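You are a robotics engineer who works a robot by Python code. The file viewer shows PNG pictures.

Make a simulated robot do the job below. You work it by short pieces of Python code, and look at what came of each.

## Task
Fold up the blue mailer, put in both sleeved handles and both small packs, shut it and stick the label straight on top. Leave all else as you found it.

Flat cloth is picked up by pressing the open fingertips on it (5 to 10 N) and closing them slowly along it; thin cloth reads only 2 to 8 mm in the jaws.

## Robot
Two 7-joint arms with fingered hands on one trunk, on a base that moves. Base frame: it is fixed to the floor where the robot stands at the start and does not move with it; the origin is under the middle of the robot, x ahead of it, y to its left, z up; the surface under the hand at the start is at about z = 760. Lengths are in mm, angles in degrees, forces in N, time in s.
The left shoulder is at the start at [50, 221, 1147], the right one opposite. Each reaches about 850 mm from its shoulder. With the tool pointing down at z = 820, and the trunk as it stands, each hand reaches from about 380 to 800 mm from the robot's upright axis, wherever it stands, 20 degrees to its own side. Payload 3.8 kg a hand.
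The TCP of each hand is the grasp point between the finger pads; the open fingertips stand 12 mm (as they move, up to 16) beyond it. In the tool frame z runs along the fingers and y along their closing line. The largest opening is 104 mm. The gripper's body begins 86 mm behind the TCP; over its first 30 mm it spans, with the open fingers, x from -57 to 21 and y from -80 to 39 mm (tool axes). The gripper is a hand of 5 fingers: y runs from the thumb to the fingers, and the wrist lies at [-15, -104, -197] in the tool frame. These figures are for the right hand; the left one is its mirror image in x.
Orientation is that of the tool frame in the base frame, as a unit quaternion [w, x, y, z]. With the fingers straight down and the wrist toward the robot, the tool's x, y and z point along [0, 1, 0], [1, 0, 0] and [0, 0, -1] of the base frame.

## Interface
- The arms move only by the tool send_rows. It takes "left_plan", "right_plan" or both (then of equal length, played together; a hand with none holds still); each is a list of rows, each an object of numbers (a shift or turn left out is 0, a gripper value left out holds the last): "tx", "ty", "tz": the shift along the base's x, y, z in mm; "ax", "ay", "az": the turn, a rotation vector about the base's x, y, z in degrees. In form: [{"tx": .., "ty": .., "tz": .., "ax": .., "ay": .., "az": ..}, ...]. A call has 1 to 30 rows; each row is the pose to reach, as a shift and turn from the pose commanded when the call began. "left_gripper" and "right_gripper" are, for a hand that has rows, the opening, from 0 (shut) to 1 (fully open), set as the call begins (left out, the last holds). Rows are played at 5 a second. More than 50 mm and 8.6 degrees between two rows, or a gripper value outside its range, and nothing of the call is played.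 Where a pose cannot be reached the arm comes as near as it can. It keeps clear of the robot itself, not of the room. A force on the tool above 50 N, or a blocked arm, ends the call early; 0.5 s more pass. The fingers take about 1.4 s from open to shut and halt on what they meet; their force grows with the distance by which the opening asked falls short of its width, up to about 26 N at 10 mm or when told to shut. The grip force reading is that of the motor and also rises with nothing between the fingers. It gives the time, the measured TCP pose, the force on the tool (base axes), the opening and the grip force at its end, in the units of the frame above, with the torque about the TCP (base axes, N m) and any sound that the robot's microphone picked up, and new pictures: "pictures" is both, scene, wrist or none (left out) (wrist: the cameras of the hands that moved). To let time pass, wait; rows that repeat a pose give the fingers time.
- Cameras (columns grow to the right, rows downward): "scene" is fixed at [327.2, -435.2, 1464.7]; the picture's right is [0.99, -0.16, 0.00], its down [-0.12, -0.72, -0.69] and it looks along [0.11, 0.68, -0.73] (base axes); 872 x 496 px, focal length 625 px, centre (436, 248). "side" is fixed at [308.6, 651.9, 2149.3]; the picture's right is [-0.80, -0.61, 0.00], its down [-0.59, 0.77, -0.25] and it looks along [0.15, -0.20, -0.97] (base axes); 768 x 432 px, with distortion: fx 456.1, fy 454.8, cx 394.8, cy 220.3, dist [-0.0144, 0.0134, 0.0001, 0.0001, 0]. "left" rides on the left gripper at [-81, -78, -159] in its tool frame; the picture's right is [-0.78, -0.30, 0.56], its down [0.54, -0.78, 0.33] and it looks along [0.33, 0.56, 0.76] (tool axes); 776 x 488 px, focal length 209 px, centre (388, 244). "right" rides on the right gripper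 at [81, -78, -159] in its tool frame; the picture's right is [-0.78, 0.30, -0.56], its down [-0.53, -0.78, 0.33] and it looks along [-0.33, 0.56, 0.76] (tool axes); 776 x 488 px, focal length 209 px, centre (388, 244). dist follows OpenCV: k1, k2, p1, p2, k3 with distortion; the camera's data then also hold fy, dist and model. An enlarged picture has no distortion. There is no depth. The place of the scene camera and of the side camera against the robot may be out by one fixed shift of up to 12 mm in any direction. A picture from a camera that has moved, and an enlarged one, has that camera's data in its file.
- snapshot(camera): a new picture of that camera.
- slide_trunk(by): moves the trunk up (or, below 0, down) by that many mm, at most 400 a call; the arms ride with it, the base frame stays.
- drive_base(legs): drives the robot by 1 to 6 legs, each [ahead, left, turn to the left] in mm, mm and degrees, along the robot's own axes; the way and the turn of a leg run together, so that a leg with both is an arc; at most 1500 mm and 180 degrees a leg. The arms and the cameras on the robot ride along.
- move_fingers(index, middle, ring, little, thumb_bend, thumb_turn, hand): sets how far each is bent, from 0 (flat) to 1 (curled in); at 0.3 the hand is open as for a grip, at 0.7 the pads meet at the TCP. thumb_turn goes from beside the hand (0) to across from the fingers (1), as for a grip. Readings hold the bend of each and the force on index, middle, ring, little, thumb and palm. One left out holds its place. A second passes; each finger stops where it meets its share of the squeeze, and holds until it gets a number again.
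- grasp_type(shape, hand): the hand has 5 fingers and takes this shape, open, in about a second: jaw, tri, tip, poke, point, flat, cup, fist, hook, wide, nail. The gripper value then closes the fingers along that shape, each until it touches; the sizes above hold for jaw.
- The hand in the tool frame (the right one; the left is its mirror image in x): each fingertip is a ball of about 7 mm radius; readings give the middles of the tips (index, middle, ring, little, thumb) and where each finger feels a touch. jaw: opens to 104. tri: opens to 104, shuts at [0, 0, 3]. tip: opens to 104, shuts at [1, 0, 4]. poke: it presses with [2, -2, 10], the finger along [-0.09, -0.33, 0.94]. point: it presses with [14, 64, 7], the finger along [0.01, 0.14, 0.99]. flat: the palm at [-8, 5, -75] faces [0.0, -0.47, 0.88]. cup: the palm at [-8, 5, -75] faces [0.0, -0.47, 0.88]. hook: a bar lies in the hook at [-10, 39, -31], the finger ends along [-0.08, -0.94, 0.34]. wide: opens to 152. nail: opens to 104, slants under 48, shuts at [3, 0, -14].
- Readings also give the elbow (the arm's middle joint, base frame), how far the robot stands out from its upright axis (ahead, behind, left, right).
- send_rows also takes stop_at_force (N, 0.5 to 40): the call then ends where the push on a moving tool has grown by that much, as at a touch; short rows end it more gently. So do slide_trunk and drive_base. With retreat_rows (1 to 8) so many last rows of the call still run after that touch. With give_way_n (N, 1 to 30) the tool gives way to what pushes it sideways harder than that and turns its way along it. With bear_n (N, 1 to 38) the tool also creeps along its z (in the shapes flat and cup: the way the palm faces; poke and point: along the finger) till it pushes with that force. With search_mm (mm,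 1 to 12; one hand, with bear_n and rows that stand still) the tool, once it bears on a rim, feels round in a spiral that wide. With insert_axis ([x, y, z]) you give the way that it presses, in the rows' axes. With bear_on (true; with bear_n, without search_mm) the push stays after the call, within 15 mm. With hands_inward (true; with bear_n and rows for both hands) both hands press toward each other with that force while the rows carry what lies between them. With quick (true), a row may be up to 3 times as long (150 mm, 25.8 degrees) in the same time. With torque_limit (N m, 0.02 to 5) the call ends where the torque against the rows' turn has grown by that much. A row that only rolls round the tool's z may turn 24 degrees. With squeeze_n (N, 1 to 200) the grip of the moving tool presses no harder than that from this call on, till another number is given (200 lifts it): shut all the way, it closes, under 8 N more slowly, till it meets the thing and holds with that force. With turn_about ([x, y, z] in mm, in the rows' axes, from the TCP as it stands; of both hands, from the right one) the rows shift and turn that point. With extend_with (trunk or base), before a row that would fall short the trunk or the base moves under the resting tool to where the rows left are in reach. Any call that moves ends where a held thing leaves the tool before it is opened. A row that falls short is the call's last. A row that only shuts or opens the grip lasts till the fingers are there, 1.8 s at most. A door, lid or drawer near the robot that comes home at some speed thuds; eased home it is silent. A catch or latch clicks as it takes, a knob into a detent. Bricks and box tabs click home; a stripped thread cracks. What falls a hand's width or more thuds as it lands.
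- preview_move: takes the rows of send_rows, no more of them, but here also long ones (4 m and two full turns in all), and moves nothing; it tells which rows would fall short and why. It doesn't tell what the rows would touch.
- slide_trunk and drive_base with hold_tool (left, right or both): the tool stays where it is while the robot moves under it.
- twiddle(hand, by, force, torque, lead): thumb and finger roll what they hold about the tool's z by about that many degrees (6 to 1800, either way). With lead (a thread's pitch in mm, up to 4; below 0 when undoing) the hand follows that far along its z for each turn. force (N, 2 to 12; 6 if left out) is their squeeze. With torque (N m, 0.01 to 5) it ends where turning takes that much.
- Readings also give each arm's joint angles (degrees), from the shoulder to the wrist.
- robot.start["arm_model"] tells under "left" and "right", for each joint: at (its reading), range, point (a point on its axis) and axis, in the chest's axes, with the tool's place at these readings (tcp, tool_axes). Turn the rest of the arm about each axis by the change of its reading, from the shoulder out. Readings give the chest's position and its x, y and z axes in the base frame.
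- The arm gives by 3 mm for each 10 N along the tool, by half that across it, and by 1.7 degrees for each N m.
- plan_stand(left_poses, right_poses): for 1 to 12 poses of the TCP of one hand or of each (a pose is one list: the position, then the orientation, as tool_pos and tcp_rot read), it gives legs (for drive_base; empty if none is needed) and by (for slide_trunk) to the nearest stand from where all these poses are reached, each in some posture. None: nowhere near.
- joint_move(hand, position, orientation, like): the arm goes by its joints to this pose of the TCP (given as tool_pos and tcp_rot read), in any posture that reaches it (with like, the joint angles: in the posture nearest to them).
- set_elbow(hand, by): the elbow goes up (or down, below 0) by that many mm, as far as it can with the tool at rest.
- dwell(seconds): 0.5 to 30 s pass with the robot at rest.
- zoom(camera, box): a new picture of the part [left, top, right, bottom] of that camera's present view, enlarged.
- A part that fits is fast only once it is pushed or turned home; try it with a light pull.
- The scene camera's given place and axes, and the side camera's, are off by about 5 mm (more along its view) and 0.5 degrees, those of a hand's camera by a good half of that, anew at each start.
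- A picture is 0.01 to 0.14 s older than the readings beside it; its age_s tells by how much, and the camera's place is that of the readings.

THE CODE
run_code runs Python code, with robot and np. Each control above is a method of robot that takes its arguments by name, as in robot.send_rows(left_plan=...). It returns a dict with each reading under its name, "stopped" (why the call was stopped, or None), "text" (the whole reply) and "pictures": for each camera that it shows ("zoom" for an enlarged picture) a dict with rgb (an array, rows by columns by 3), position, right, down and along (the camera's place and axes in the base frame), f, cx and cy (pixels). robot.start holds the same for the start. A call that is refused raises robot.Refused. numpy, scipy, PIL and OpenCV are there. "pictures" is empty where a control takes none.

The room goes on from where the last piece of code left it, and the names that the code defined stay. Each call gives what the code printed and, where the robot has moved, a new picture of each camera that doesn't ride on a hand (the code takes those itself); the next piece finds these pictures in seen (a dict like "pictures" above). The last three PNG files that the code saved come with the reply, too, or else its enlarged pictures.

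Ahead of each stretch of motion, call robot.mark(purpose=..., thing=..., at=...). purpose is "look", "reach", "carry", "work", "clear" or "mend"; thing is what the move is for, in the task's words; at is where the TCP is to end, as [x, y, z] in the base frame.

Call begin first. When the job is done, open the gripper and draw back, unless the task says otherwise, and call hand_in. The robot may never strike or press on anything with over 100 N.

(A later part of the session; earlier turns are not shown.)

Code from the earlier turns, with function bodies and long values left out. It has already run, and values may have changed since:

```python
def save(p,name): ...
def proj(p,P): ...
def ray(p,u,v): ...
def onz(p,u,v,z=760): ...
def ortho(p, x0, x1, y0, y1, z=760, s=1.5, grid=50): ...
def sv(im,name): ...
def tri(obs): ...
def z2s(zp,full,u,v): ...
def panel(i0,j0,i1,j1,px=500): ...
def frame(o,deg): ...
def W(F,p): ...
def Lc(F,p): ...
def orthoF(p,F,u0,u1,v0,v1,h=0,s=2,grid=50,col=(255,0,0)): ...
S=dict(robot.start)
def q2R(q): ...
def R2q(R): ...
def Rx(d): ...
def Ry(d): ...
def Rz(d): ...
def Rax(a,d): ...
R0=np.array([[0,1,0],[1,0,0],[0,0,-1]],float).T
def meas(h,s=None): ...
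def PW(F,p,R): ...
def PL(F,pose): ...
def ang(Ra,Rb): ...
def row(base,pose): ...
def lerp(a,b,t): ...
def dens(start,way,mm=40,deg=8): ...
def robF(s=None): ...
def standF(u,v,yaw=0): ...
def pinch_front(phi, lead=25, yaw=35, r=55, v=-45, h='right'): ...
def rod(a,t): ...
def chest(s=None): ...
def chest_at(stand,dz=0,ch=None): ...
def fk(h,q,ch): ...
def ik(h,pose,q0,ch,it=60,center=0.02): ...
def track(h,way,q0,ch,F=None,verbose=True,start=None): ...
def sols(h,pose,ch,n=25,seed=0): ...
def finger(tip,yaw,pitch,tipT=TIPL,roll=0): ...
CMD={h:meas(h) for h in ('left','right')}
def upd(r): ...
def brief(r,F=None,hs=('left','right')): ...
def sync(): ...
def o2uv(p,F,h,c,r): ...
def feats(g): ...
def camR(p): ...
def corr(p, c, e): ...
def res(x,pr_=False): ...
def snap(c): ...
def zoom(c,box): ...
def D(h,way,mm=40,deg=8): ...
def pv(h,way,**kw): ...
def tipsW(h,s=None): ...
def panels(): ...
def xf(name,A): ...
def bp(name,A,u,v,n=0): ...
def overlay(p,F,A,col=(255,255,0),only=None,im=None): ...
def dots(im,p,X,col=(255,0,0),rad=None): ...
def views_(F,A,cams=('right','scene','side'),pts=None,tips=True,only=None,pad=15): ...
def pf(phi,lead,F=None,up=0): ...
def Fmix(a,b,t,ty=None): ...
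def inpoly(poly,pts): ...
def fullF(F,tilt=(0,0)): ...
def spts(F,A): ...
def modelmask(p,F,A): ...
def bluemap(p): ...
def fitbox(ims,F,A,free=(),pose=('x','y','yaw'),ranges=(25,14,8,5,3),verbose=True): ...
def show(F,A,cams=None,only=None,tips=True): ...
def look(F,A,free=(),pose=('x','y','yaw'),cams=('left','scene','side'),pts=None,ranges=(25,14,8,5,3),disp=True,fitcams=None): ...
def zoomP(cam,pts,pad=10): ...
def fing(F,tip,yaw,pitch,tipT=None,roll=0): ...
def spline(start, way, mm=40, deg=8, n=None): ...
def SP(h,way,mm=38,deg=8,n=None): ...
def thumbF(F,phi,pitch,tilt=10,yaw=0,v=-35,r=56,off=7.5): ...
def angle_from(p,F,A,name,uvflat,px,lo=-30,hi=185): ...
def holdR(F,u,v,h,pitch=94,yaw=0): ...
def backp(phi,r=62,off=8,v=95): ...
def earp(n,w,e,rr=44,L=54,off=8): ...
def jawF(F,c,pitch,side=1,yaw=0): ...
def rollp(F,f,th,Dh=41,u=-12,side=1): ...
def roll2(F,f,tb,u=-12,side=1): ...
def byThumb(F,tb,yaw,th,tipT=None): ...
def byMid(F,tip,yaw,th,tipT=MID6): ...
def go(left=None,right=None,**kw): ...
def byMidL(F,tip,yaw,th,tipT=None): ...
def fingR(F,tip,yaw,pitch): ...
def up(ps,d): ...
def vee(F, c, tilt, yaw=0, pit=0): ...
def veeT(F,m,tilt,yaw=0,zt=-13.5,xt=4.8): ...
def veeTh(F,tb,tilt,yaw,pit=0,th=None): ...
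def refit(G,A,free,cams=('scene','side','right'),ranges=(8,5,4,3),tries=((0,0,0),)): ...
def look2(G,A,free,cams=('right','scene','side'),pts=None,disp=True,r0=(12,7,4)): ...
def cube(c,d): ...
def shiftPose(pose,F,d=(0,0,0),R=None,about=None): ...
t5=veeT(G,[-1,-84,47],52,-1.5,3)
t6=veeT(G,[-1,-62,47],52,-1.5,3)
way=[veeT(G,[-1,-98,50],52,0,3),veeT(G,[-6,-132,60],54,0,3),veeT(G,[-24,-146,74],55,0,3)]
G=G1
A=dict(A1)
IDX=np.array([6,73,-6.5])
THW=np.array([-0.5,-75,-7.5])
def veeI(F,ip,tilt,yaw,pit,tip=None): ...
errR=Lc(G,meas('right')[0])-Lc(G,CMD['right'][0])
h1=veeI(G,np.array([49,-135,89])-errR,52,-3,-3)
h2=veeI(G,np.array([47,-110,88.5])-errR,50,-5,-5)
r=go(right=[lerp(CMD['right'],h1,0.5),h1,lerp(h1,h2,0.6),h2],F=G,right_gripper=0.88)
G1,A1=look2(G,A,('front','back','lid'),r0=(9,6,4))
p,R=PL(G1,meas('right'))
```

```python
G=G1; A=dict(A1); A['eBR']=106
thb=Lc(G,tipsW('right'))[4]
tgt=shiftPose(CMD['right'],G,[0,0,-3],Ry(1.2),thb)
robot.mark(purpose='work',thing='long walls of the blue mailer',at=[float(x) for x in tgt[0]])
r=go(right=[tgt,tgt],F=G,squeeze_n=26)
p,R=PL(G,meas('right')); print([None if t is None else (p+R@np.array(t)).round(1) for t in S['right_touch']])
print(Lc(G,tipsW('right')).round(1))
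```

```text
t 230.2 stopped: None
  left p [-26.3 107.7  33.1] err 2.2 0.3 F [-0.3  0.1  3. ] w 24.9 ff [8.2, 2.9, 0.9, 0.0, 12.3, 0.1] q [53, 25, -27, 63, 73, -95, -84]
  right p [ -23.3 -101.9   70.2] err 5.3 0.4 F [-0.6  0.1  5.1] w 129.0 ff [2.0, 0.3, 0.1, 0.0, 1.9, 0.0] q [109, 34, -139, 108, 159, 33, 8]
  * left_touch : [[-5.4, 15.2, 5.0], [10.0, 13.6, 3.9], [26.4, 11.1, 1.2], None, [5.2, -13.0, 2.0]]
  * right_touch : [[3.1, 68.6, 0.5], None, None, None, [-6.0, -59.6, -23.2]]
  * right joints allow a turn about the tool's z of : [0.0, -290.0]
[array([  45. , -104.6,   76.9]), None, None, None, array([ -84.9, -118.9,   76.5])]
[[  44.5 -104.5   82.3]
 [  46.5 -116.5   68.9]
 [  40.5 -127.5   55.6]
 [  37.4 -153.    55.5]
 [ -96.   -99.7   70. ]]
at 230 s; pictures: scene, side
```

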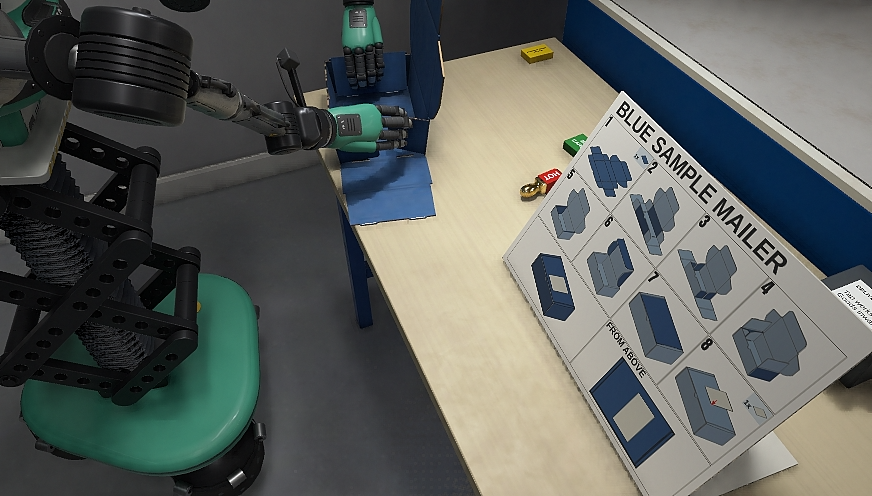

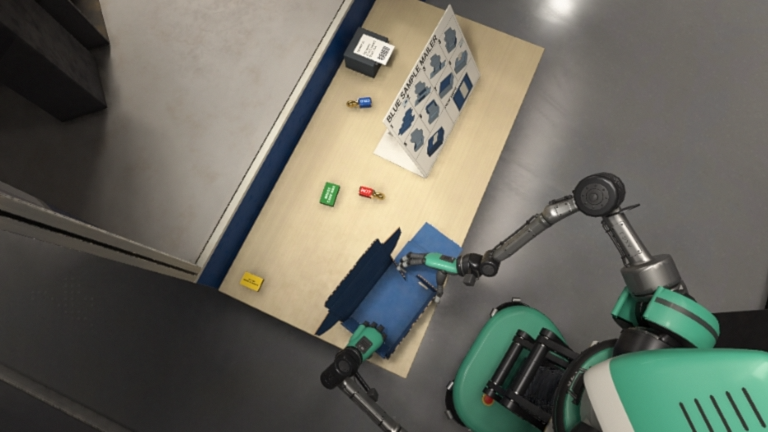

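```python
r=go(left=[CMD['left'],CMD['left']],F=G,squeeze_n=5,left_gripper=0.27)
r=upd(robot.grasp_type(shape='jaw',hand='right')); brief(r,G)
print(S['right_fingertips'],S['right_bend'])
A.update(front=88,back=88)
G1,A1=look2(G,A,('front','back','lid'),r0=(9,6,4))
print(Lc(G1,tipsW('right')).round(1)); print(Lc(G1,tipsW('left')).round(1))
p,R=PL(G1,meas('right')); print([None if t is None else (p+R@np.array(t)).round(1) for t in S['right_touch']])
```

```text
t 231.0 stopped: None
  left p [-26.1 107.5  32.8] err 2.3 0.4 F [ 0.3 -0.9  3.1] w 27.9 ff [1.6, 0.9, 0.2, 0.1, 1.1, 0.0] q [53, 25, -27, 63, 73, -95, -84]
  right p [ -23.4 -102.    70. ] err 5.2 0.4 F [-1.1 -0.2  4.1] w 130.7 ff [1.9, 0.2, 0.1, 0.0, 1.9, 0.0] q [109, 34, -139, 108, 159, 33, 8]
  * left_mean force : [0.63, -0.43, 3.46]
  * left_touch : [[-6.3, 16.0, 5.6], [9.6, 13.5, 4.8], None, None, [5.1, -13.9, 1.8]]
  * right_mean force : [-0.85, -0.22, 3.76]
  * right_touch : [[2.9, 68.1, -0.1], None, None, None, [-7.2, -59.9, -22.3]]
  * left joints allow a turn about the tool's z of : [50.0, -250.0]
t 231.9 stopped: None
  left p [-27.  107.4  31.4] err 3.8 0.4 F [ 0.7 -0.1  2.8] w 29.8 ff [1.7, 0.5, 0.0, 0.0, 1.5, 0.0] q [53, 25, -27, 63, 73, -95, -84]
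  right p [ -22.8 -102.4   70.5] err 6.0 0.6 F [-1.2 -1.3  5.6] w 101.5 ff [3.6, 0.9, 0.0, 0.0, 3.3, 0.0] q [109, 35, -139, 108, 159, 33, 8]
  * left_touch : [[-6.9, 15.7, 5.0], [10.0, 14.1, 4.9], None, None, [5.1, -12.7, 1.8]]
  * right_touch : [[4.3, 67.5, 4.1], [-7.5, 62.8, 11.2], None, None, [-0.1, -49.8, -17.1]]
[[8.3, 63.4, 1.2], [-12.7, 60.3, 3.2], [-26.8, 60.7, -0.1], [-42.3, 56.8, -19.3], [0.6, -62.6, -0.2]] [0.27, 0.29, 0.3, 0.3, 0.25, 0.97]
fit T [33.7 74.5  0. ] yaw -14.7 {'front': 92.2, 'back': 82.3, 'lid': 2.9} n 597 med 0.78 inl 0.58
[[  39.7 -101.3   80.7]
 [  37.  -113.1   63.1]
 [  37.1 -124.8   54.5]
 [  31.3 -149.1   54.7]
 [ -85.7  -97.8   66.5]]
[[-35.8  86.8  28.1]
 [-17.9  86.5  29.3]
 [ -0.8  87.4  32.3]
 [ 12.9  83.9  42.8]
 [-22.6 126.9  29.4]]
[array([  44.1, -102. ,   76.1]), array([  40.2, -103.9,   62.1]), None, None, array([ -74.7, -112.1,   77.8])]
at 232 s; pictures: scene, side, a.png, b.png, c.png
```

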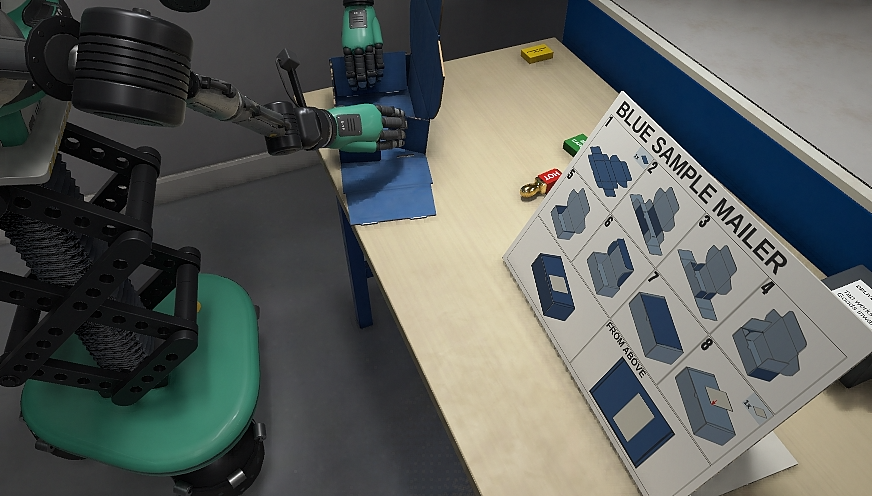

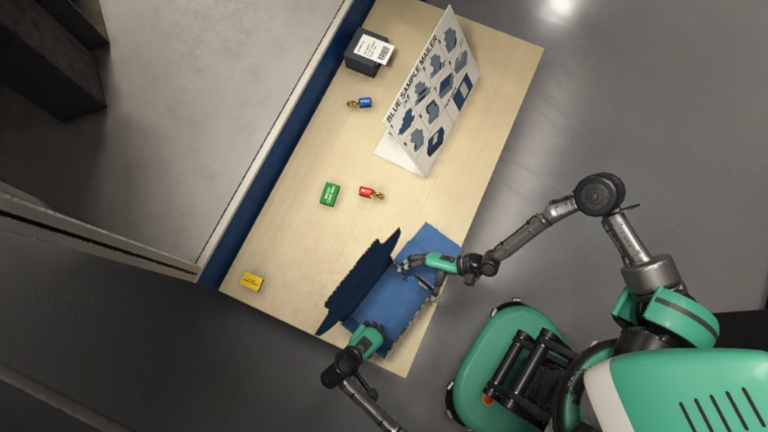

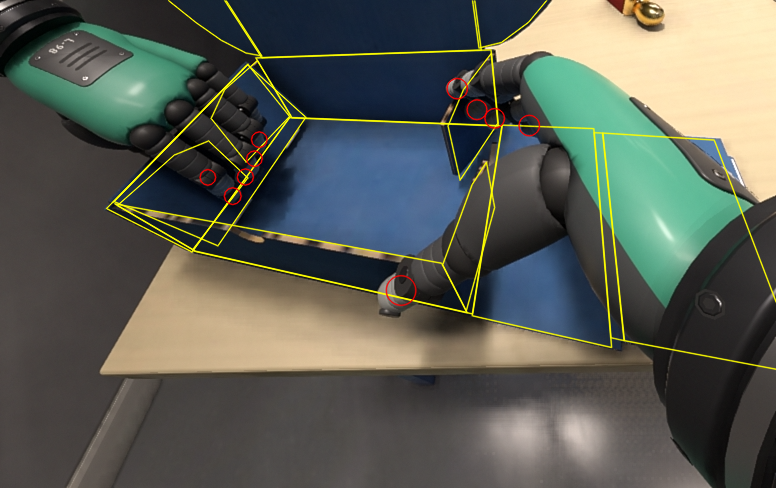

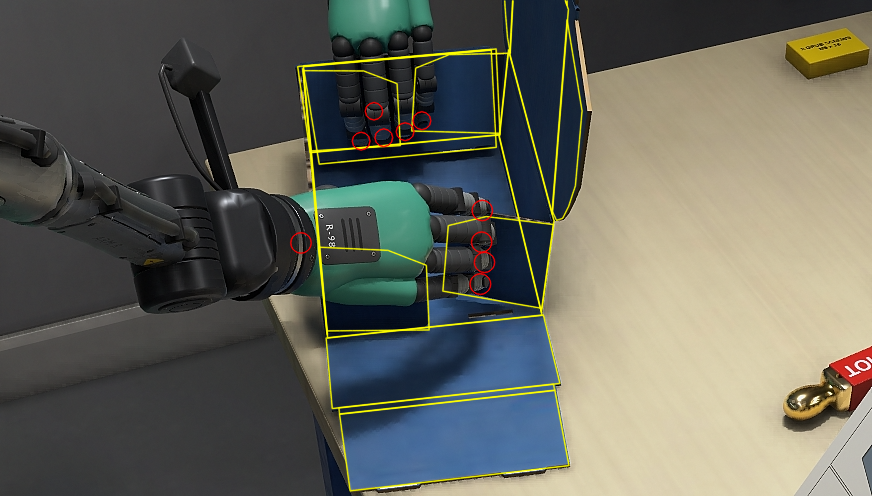

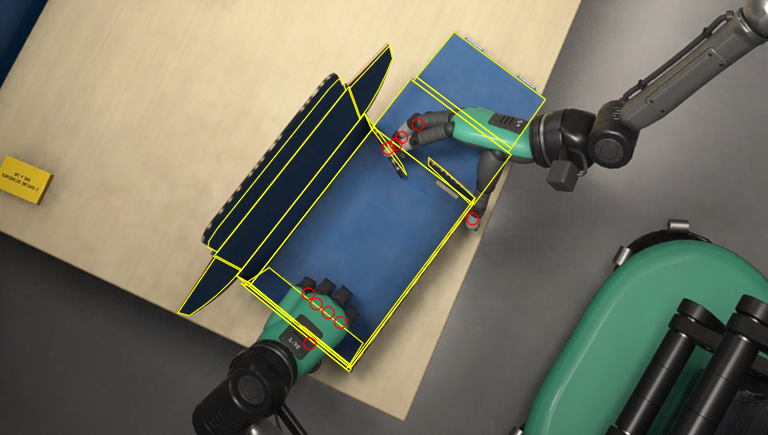

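```python
G=G1; A=dict(A1)
robot.mark(purpose='mend',thing='back wall of the blue mailer',at=[float(x) for x in CMD['right'][0]])
r=upd(robot.grasp_type(shape='wide',hand='right')); brief(r,G,hs=('right',))
thb=np.array([-80,-112,76.])
tgt=shiftPose(CMD['right'],G,[0,0,0],Ry(2.4),thb)
r=go(right=[tgt,tgt],F=G)
p,R=PL(G,meas('right')); print([None if t is None else (p+R@np.array(t)).round(1) for t in S['right_touch']])
print(Lc(G,tipsW('right')).round(1))
A.update(front=84,back=82,eBR=88)
G1,A1=look2(G,A,('front','back','lid'),r0=(9,6,4))
```

```text
t 232.8 stopped: None
  right p [ -24.2 -100.5   67.2] err 3.0 0.4 F [-1.2 -1.2 -0.6] w 150.0 ff [0.0, 0.1, 0.0, 0.0, 0.0, 0.1] q [108, 34, -139, 107, 159, 33, 8]
  * left_touch : [[-6.1, 15.7, 5.8], [8.6, 13.5, 3.9], None, None, [3.9, -12.5, 1.9]]
t 233.8 stopped: None
  left p [-27.3 106.   31.4] err 3.8 0.3 F [-0.   0.6  1.6] w 28.0 ff [1.8, 0.0, 0.1, 0.1, 1.9, 0.0] q [53, 25, -27, 63, 73, -95, -84]
  right p [ -23.4 -101.8   65.4] err 4.7 0.6 F [-0.6 -0.1  1.2] w 151.7 ff [0.7, 0.0, 0.0, 0.1, 0.0, 0.1] q [109, 34, -139, 107, 160, 31, 9]
  * left_touch : [[-7.0, 17.3, 5.5], None, None, None, [1.4, -13.0, 3.2]]
  * right_touch : [[1.7, 82.3, -10.7], None, None, None, None]
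  * right joints allow a turn about the tool's z of : [0.0, -300.0]
[array([  57.8, -115.3,   75.8]), None, None, None, None]
[[  58.3 -115.8   80.8]
 [  57.5 -125.1   67.4]
 [  58.3 -139.1   56.9]
 [  48.8 -164.1   56. ]
 [-108.1 -106.5   73.4]]
fit T [38.  74.6  0. ] yaw -12.0 {'front': 84.3, 'back': 82.5, 'lid': 1.1} n 556 med 0.7 inl 0.67
at 234 s; pictures: scene, side, a.png, b.png, c.png
```

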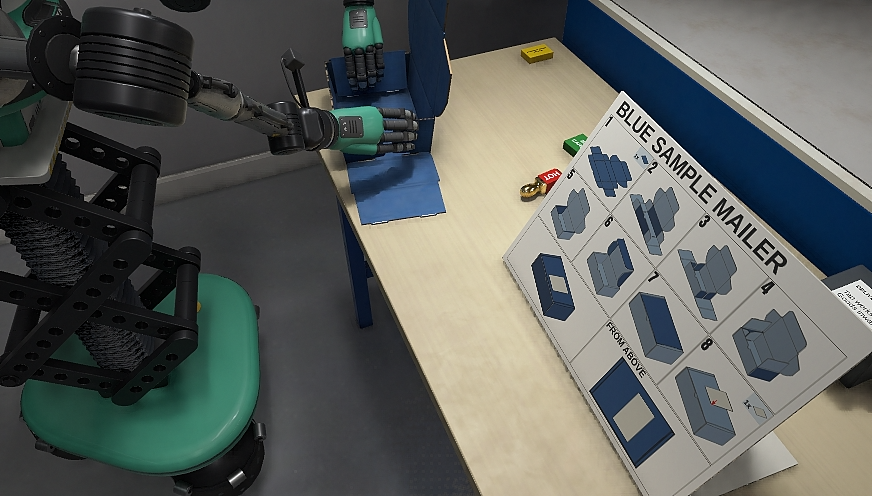

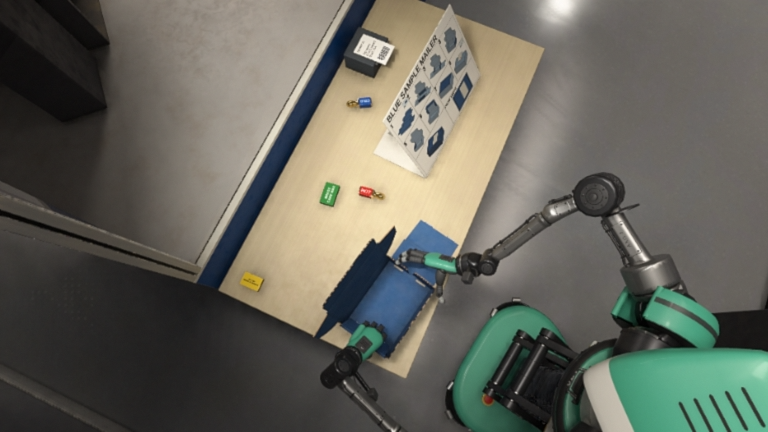

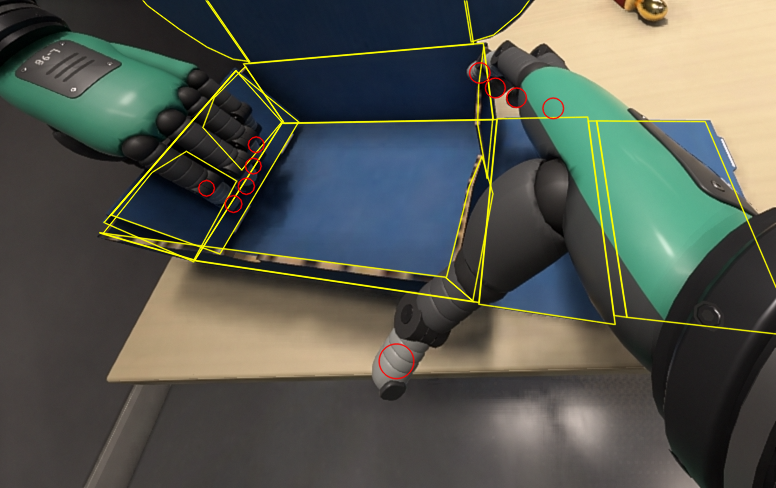

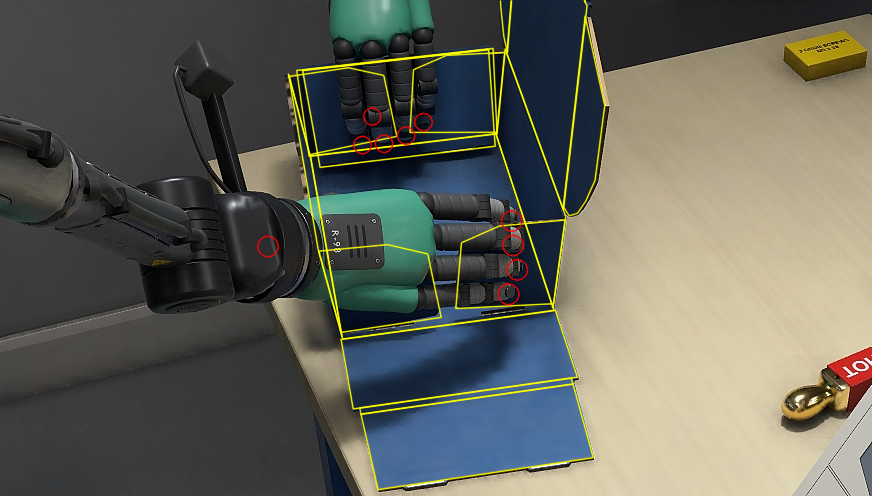

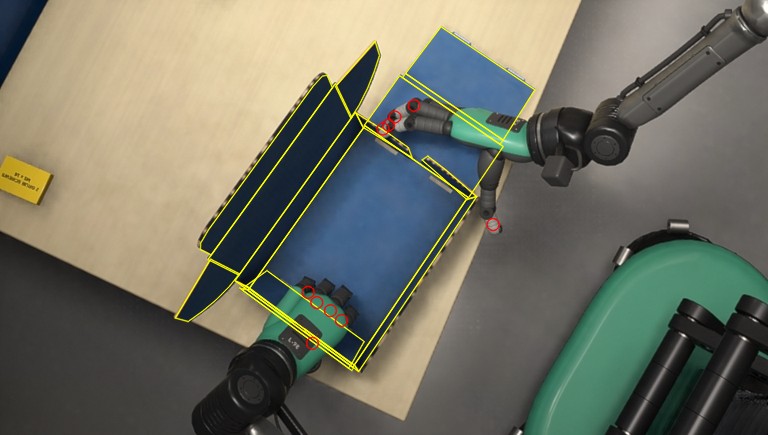

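```python
G=G1; A=dict(A1)
tp=Lc(G,tipsW('right')); print(tp.round(1))
d=np.array([60.5,-113.5,80.8])-tp[0]
t1=shiftPose(CMD['right'],G,d*0.3+[0,0,2.5]); t2=shiftPose(CMD['right'],G,d+[0,0,2.0],Rz(1.0),tp[0]); t3=shiftPose(CMD['right'],G,d+[0,0,-0.5],Rz(1.0),tp[0])
r=go(right=[t1,t2,t3],F=G)
p,R=PL(G,meas('right')); print([None if t is None else (p+R@np.array(t)).round(1) for t in S['right_touch']])
print(Lc(G,tipsW('right')).round(1))
G1,A1=look2(G,A,('front','back','lid'),r0=(9,6,4),disp=False)
tp=Lc(G1,tipsW('right')); print(tp.round(1))
if S['right_touch'][0] is not None and tp[0][0]>56:
    robot.mark(purpose='work',thing='long walls of the blue mailer',at=[float(x) for x in CMD['right'][0]])
    r=upd(robot.grasp_type(shape='jaw',hand='right')); brief(r,G1)
    A1.update(front=90,back=88,eBR=108)
G1,A1=look2(G1,A1,('front','back','lid'),r0=(9,6,4))
print(Lc(G1,tipsW('right')).round(1))
p,R=PL(G1,meas('right')); print([None if t is None else (p+R@np.array(t)).round(1) for t in S['right_touch']])
```

```text
[[  48.6 -119.4   80.8]
 [  47.3 -128.7   67.4]
 [  47.4 -142.7   56.9]
 [  36.8 -167.2   56. ]
 [-117.2 -102.2   73.4]]
t 234.8 stopped: None
  left p [-26.7 106.1  31.5] err 3.8 0.3 F [ 1.8 -0.2  1.3] w 27.1 ff [1.3, 0.1, 0.1, 0.0, 0.8, 0.0] q [53, 25, -27, 63, 73, -95, -84]
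  right p [-22.3 -96.7  65. ] err 3.7 0.2 F [-0.2  1.1  3. ] w 151.7 ff [1.1, 0.5, 0.1, 0.0, 1.8, 0.0] q [108, 33, -138, 104, 160, 28, 9]
  * left_touch : [[-6.7, 17.1, 6.4], None, None, None, [2.6, -12.7, 2.7]]
  * right_touch : [[2.2, 82.4, -11.2], [-6.9, 86.7, -5.5], None, None, [-4.9, -59.5, -24.0]]
  * right joints allow a turn about the tool's z of : [0.0, -300.0]
[array([  58.5, -113.2,   75.8]), array([  62.8, -115.2,   65.3]), None, None, array([ -84.2, -111.3,   75.3])]
[[  58.6 -113.9   81.9]
 [  57.7 -123.    66.7]
 [  57.9 -137.    56.2]
 [  47.6 -163.1   55.1]
 [-107.1  -98.3   73.4]]
fit T [39.1 75.   0. ] yaw -11.3 {'front': 84.5, 'back': 82.3, 'lid': 1.3} n 513 med 0.78 inl 0.61
[[  56.2 -115.3   81.9]
 [  55.1 -124.3   66.7]
 [  55.1 -138.4   56.2]
 [  44.5 -164.3   55.1]
 [-109.4  -97.5   73.4]]
t 235.8 stopped: None
  left p [-26.5 105.5  31.5] err 3.9 0.4 F [ 0.5 -0.5  0.4] w 27.1 ff [1.1, 0.1, 0.2, 0.0, 1.1, 0.1] q [53, 25, -27, 63, 73, -95, -84]
  right p [-23.5 -98.   66.9] err 5.4 0.4 F [-0.7 -2.5  5.8] w 101.5 ff [4.5, 0.9, 0.1, 0.0, 2.9, 0.0] q [108, 33, -138, 104, 160, 28, 9]
  * left_touch : [[-7.1, 17.4, 5.7], None, None, None, [1.1, -13.3, 3.0]]
  * right_touch : [[5.1, 64.8, 3.3], [-8.0, 66.8, 8.7], None, None, [-2.0, -49.9, -17.2]]
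fit T [39.5 75.3  0. ] yaw -11.4 {'front': 92.2, 'back': 90.6, 'lid': 1.8} n 564 med 0.82 inl 0.58
[[  41.3 -101.    75. ]
 [  39.2 -112.9   59.4]
 [  39.  -126.1   48.4]
 [  29.6 -149.2   49. ]
 [ -86.8  -90.9   64.3]]
[array([  41.3, -101. ,   70.7]), array([  43.1, -105.5,   57.2]), None, None, array([ -75.2, -106.4,   74.9])]
at 236 s; pictures: scene, side, a.png, b.png, c.png
```

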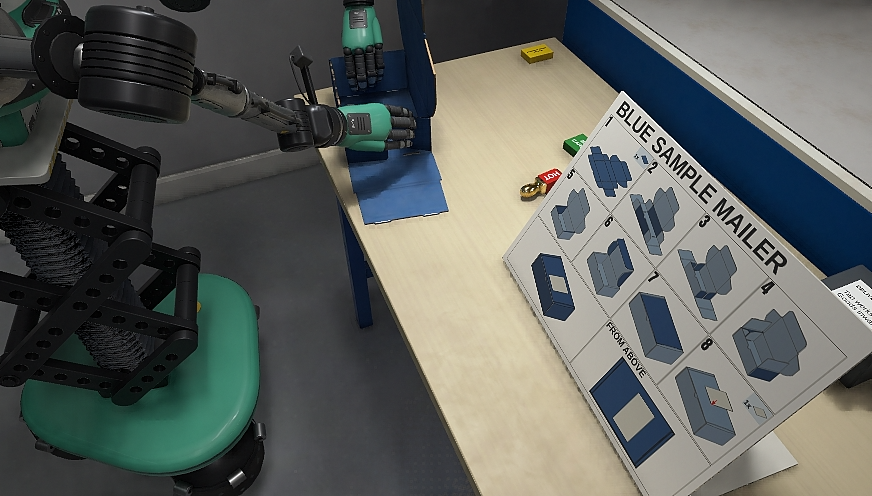

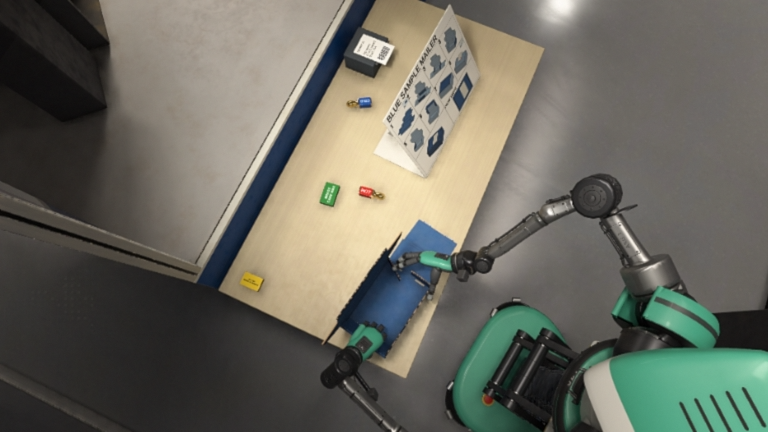

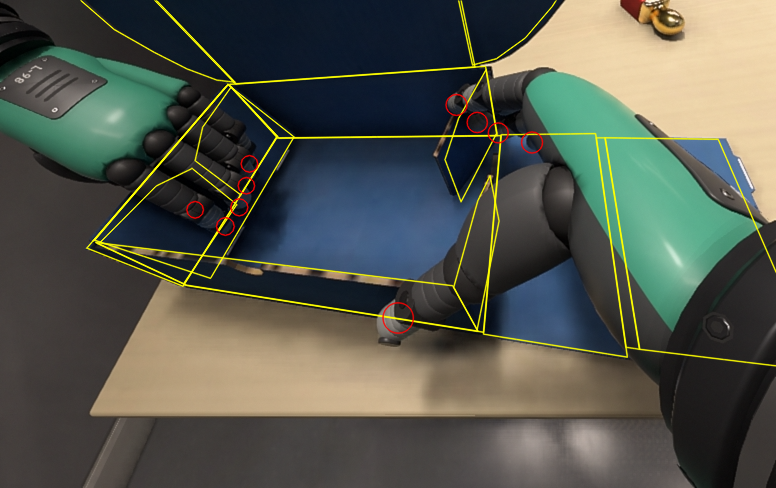

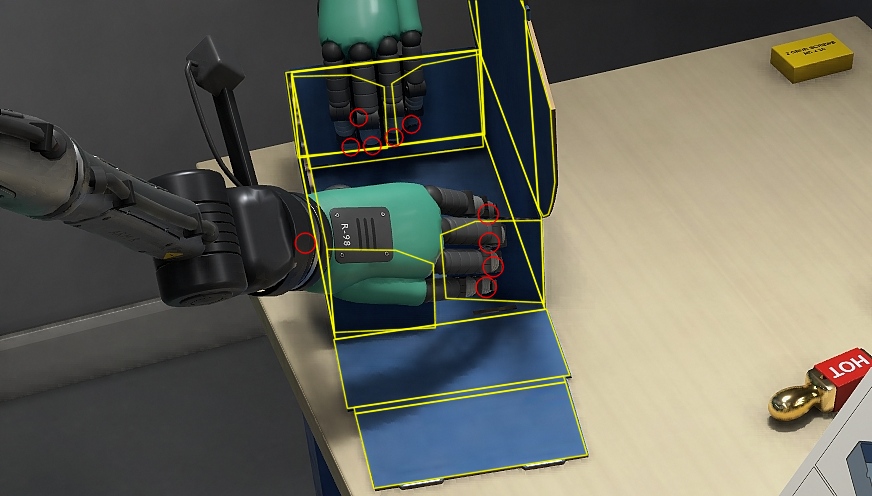

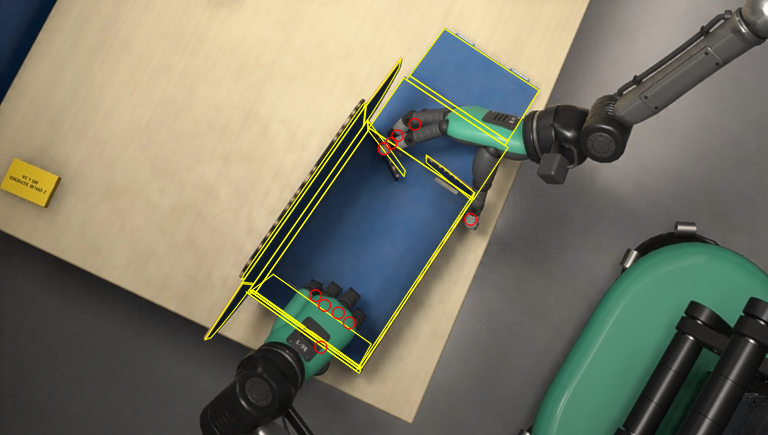

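```python
G=G1; A=dict(A1); A['eBR']=116
print(Lc(G,tipsW('left')).round(1)); pc,Rc=PL(G,CMD['left']); print(pc.round(1))
tL=jawF(G,[-24,116.5,33],90,1)
robot.mark(purpose='work',thing='left inner wall of the blue mailer',at=[float(x) for x in tL[0]])
L0=CMD['left']
r=go(left=[lerp(L0,tL,s) for s in (0.25,0.5,0.75,1,1,1)],F=G,left_gripper=0.0,squeeze_n=18)
print(S['left_fingertips']); print(Lc(G,tipsW('left')).round(1))
A.update(topL=85,inL=90)
G1,A1=look2(G,A,('front','back','lid'),r0=(9,6,4))
print(Lc(G1,tipsW('left')).round(1))
```

```text
[[-36.3  83.9  27.6]
 [-19.4  82.   27.5]
 [ -1.3  83.9  31.3]
 [ 12.9  80.6  43.1]
 [-24.7 124.8  28.4]]
[-25.4 105.7  35. ]
t 237.4 stopped: None
  left p [-26.3 116.3  27.8] err 5.7 0.6 F [ 0.8 -2.   0.1] w 14.2 ff [8.4, 3.2, 2.0, 0.1, 11.1, 0.0] q [50, 27, -25, 66, 73, -92, -78]
  right p [-23.8 -97.3  67.6] err 4.7 0.9 F [-0.4 -1.4  7.7] w 100.5 ff [9.8, 7.2, 0.0, 0.0, 1.2, 0.1] q [108, 33, -138, 104, 160, 29, 9]
  * left_mean force : [0.85, -1.71, 0.08]
  * left_touch : [[-6.6, 9.0, 3.4], [11.2, 8.1, 2.9], [26.8, 7.0, 0.4], None, [2.4, -1.2, 0.9]]
  * right_mean force : [-0.94, -0.41, 7.4]
  * right_touch : [[3.1, 62.5, 5.7], [-8.0, 59.8, 11.7], None, None, [-1.2, -44.7, -16.0]]
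  * left joints allow a turn about the tool's z of : [50.0, -250.0]
[[-5.7, 13.1, 3.0], [10.5, 12.6, 2.9], [27.4, 13.5, 0.3], [43.2, 12.8, -12.5], [3.0, -6.7, 1.2]]
[[-32.1 103.3  24.7]
 [-15.9 103.7  24.8]
 [  1.  102.7  27.3]
 [ 16.8 103.2  40.1]
 [-23.3 123.   26.6]]
fit T [41.7 72.9  0. ] yaw -10.2 {'front': 98.7, 'back': 90.6, 'lid': 1.9} n 500 med 0.76 inl 0.69
[[-32.6 105.9  24.7]
 [-16.4 106.   24.8]
 [  0.4 104.7  27.3]
 [ 16.3 104.9  40.1]
 [-23.4 125.5  26.6]]
at 237 s; pictures: scene, side, a.png, b.png, c.png
```

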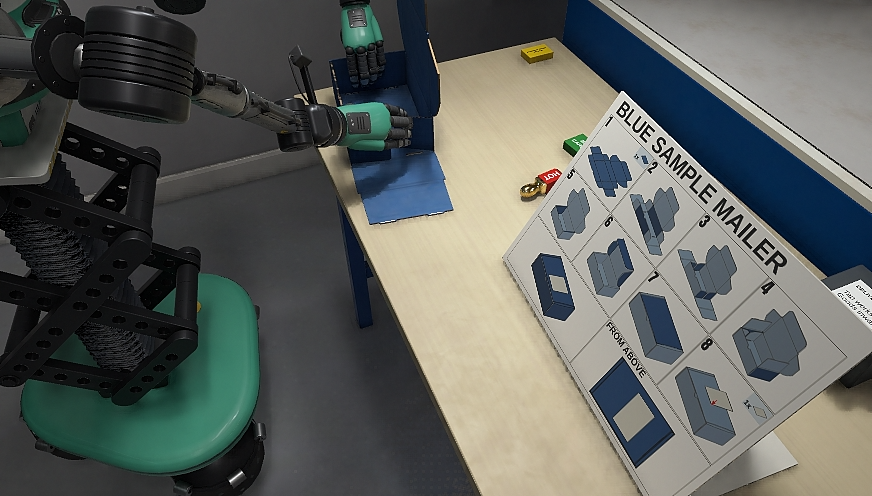

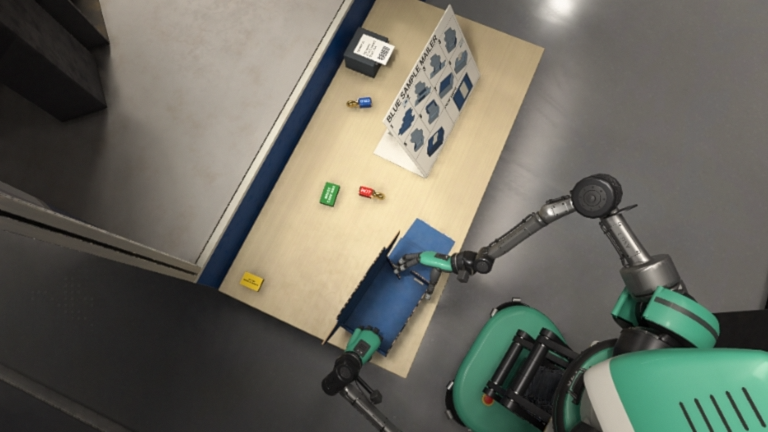

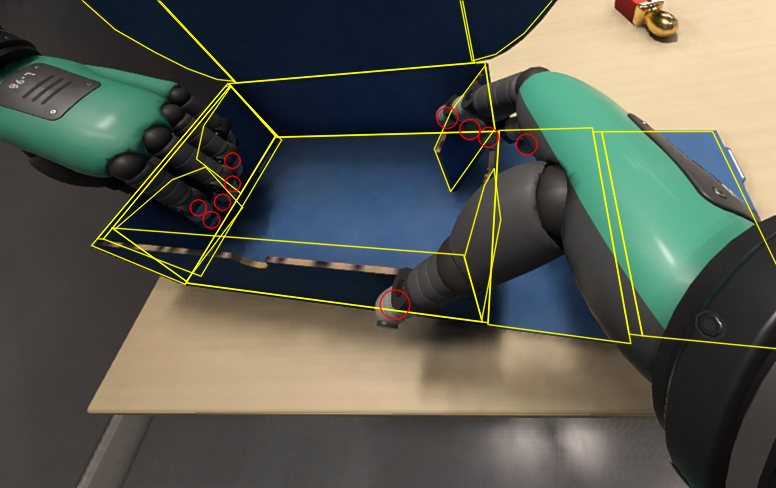

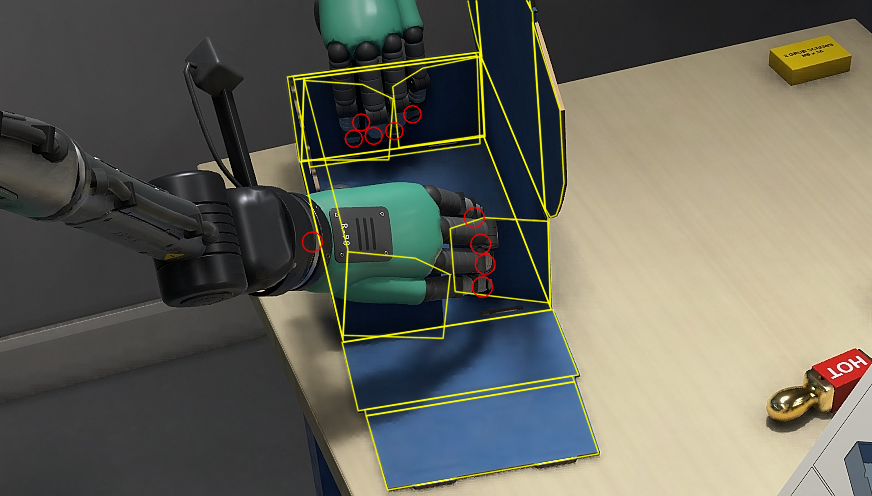

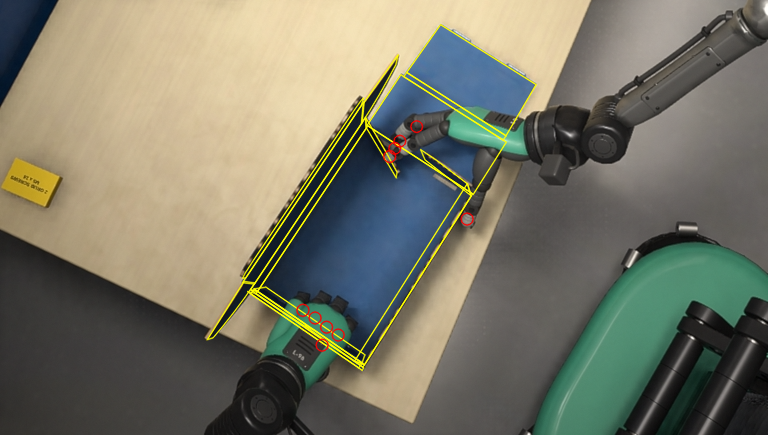

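```python
G=G1; A=dict(A1); A['front']=91
L0=CMD['left']
r=go(left=[L0,up(L0,-3),up(L0,-6),up(L0,-9),up(L0,-9)],F=G,left_gripper=0.0,squeeze_n=26,stop_at_force=16)
print([l for l in r['text'].split('\n') if 'sound' in l or 'click' in l or 'heard' in l])
print(Lc(G,tipsW('left')).round(1))
z=zoomP('scene',W(G,np.array([[-95,125,95],[-95,100,0],[95,125,95],[95,100,0]])),3); sv(z['rgb'],'a.png')
z=zoomP('right',W(G,np.array([[-85,125,90],[-85,100,0],[85,125,90],[85,100,0]])),3); sv(z['rgb'],'b.png')
z=zoomP('left',W(G,cube([-60,115,50],36)),3); sv(z['rgb'],'c.png')
```

```text
t 238.9 stopped: None
  left p [-25.6 118.7  27.9] err 4.1 0.5 F [-1.2  0.4 11.7] w 11.5 ff [13.6, 5.8, 2.3, 1.4, 24.0, 0.0] q [50, 26, -25, 65, 72, -92, -79]
  right p [-30.1 -93.6  67.4] err 3.3 0.8 F [-3.  -0.1  7.1] w 102.8 ff [11.3, 10.8, 0.0, 0.0, 0.0, 0.1] q [108, 33, -138, 104, 160, 29, 9]
  * left_touch : [[-8.3, 8.4, 2.6], [9.5, 6.6, 1.9], [27.4, 7.0, 0.2], [42.1, 5.1, -11.4], [2.0, -1.6, 0.2]]
  * right_touch : [[2.1, 56.5, 8.4], [-7.8, 61.5, 11.1], None, None, None]
  * left joints allow a turn about the tool's z of : [50.0, -240.0]
[]
[[-34.4 106.2  25.3]
 [-16.1 106.2  26.1]
 [  1.9 106.7  28.5]
 [ 16.4 106.6  40.5]
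 [-23.7 124.3  27. ]]
at 239 s; pictures: scene, side, a.png, b.png, c.png
```

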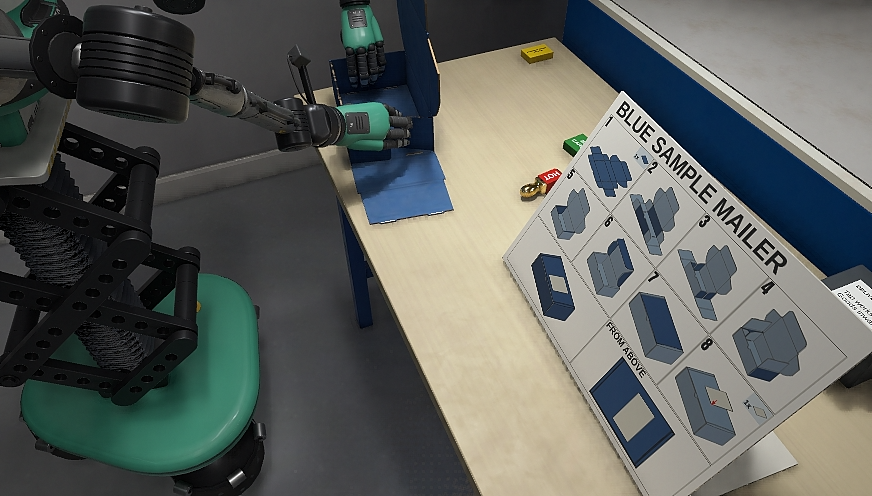

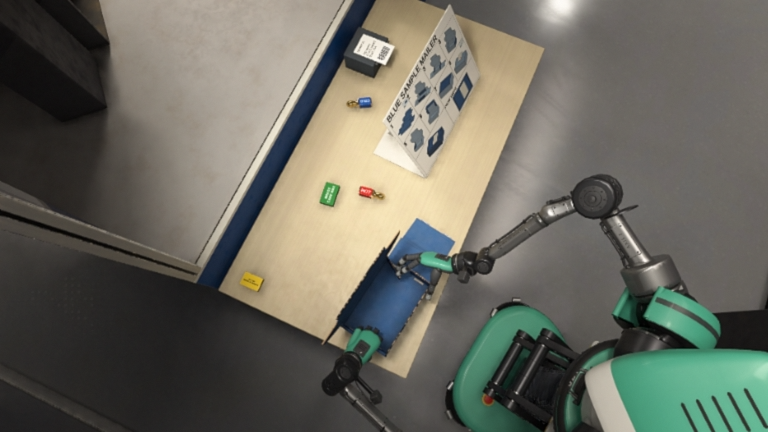

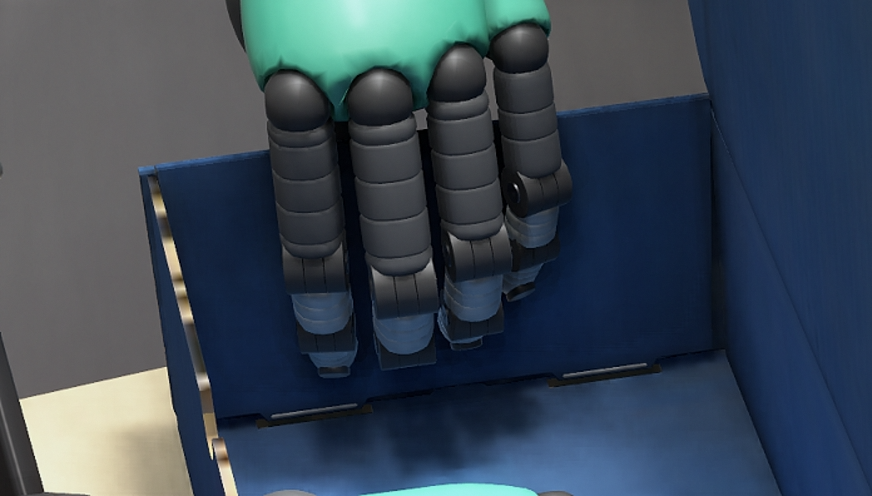

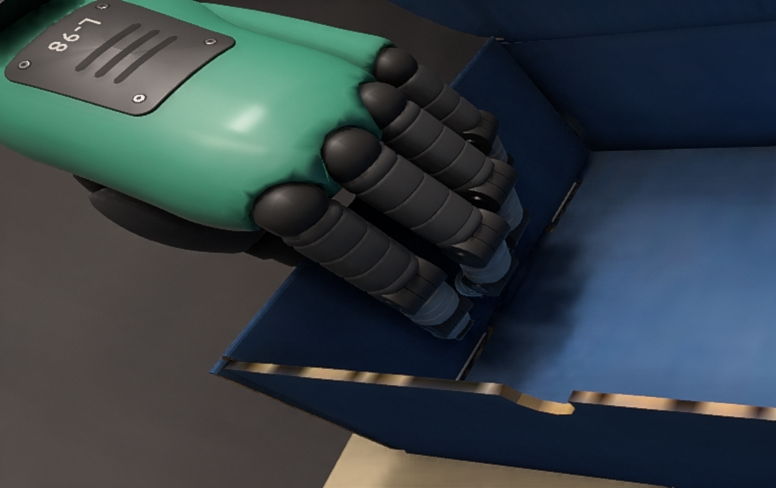

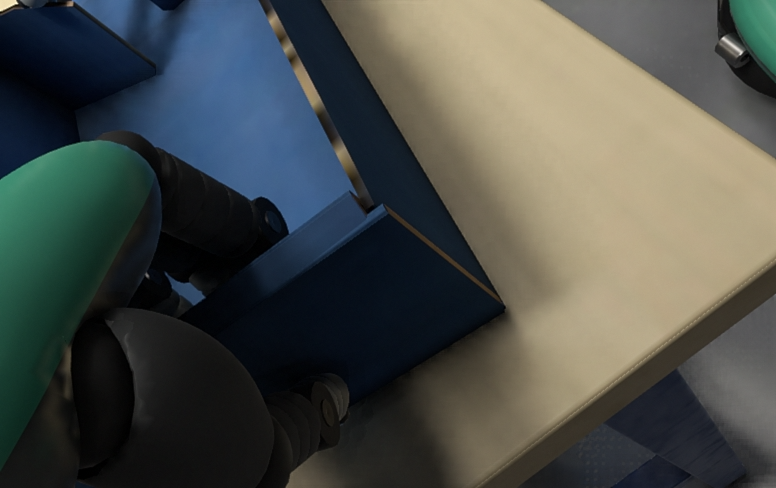

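```python
def jawL(F,c,th,lean,side=1,yaw=0):
    return PW(F,c,Ry(lean)@Rz(-90*side+yaw)@Ry(th-90)@R0)
a=jawL(G,[-35,118,30],83,14); b=jawL(G,[-35,118,22],83,14)
o,wst=track('left',[a,b],S['left_joint angles'],chest(),G)
robot.mark(purpose='work',thing='top of the left inner wall of the blue mailer',at=[float(x) for x in b[0]])
L0=CMD['left']
r=go(left=[lerp(L0,a,0.15),lerp(L0,a,0.5),lerp(L0,a,0.8),a,lerp(a,b,0.5),b],F=G,left_gripper=0.0,squeeze_n=8)
print([l for l in r['text'].split('\n') if 'sound' in l or 'click' in l or 'heard' in l])
print(Lc(G,tipsW('left')).round(1))
def tabsL():
    z=zoomP('scene',W(G,np.array([[-95,125,115],[-95,100,0],[95,125,115],[95,100,0]])),3); sv(z['rgb'],'a.png')
    z=zoomP('right',W(G,np.array([[-85,125,110],[-85,100,0],[85,125,110],[85,100,0]])),3); sv(z['rgb'],'b.png')
    z=zoomP('left',W(G,cube([-30,115,50],50)),3); sv(z['rgb'],'c.png')
tabsL()
```

```text
[ 60  24 -31  44  84 -97 -79] err 0 0 worst 0 elbow [-304.  242.  234.] wrist [ 24. 246. 204.]
[ 61  24 -34  43  86 -96 -80] err 0 0 worst 0 elbow [-303.  243.  236.] wrist [ 24. 246. 196.]
t 240.7 stopped: None
  left p [-34.1 118.2  23.7] err 1.9 0.6 F [ 0.9 -0.3  8.1] w 12.3 ff [4.4, 1.8, 0.1, 0.2, 5.5, 0.1] q [58, 22, -25, 46, 77, -99, -79]
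  right p [-29.4 -94.7  63.9] err 3.6 0.3 F [-0.7 -0.1  0.8] w 101.5 ff [0.8, 0.1, 0.1, 0.0, 0.1, 0.0] q [108, 33, -138, 104, 160, 28, 9]
  * left_touch : [[-6.4, 7.2, 2.4], [10.1, 6.3, 2.1], None, None, [3.1, -2.9, 2.0]]
  * right_touch : [[9.4, 65.1, 7.6], None, None, None, None]
  * left joints allow a turn about the tool's z of : [10.0, -160.0]
[]
[[-40.4 105.7  24.4]
 [-23.1 106.8  20.4]
 [ -6.6 107.   18.8]
 [ 10.3 108.6  26.8]
 [-31.1 126.7  20.3]]
at 241 s; pictures: scene, side, a.png, b.png, c.png
```

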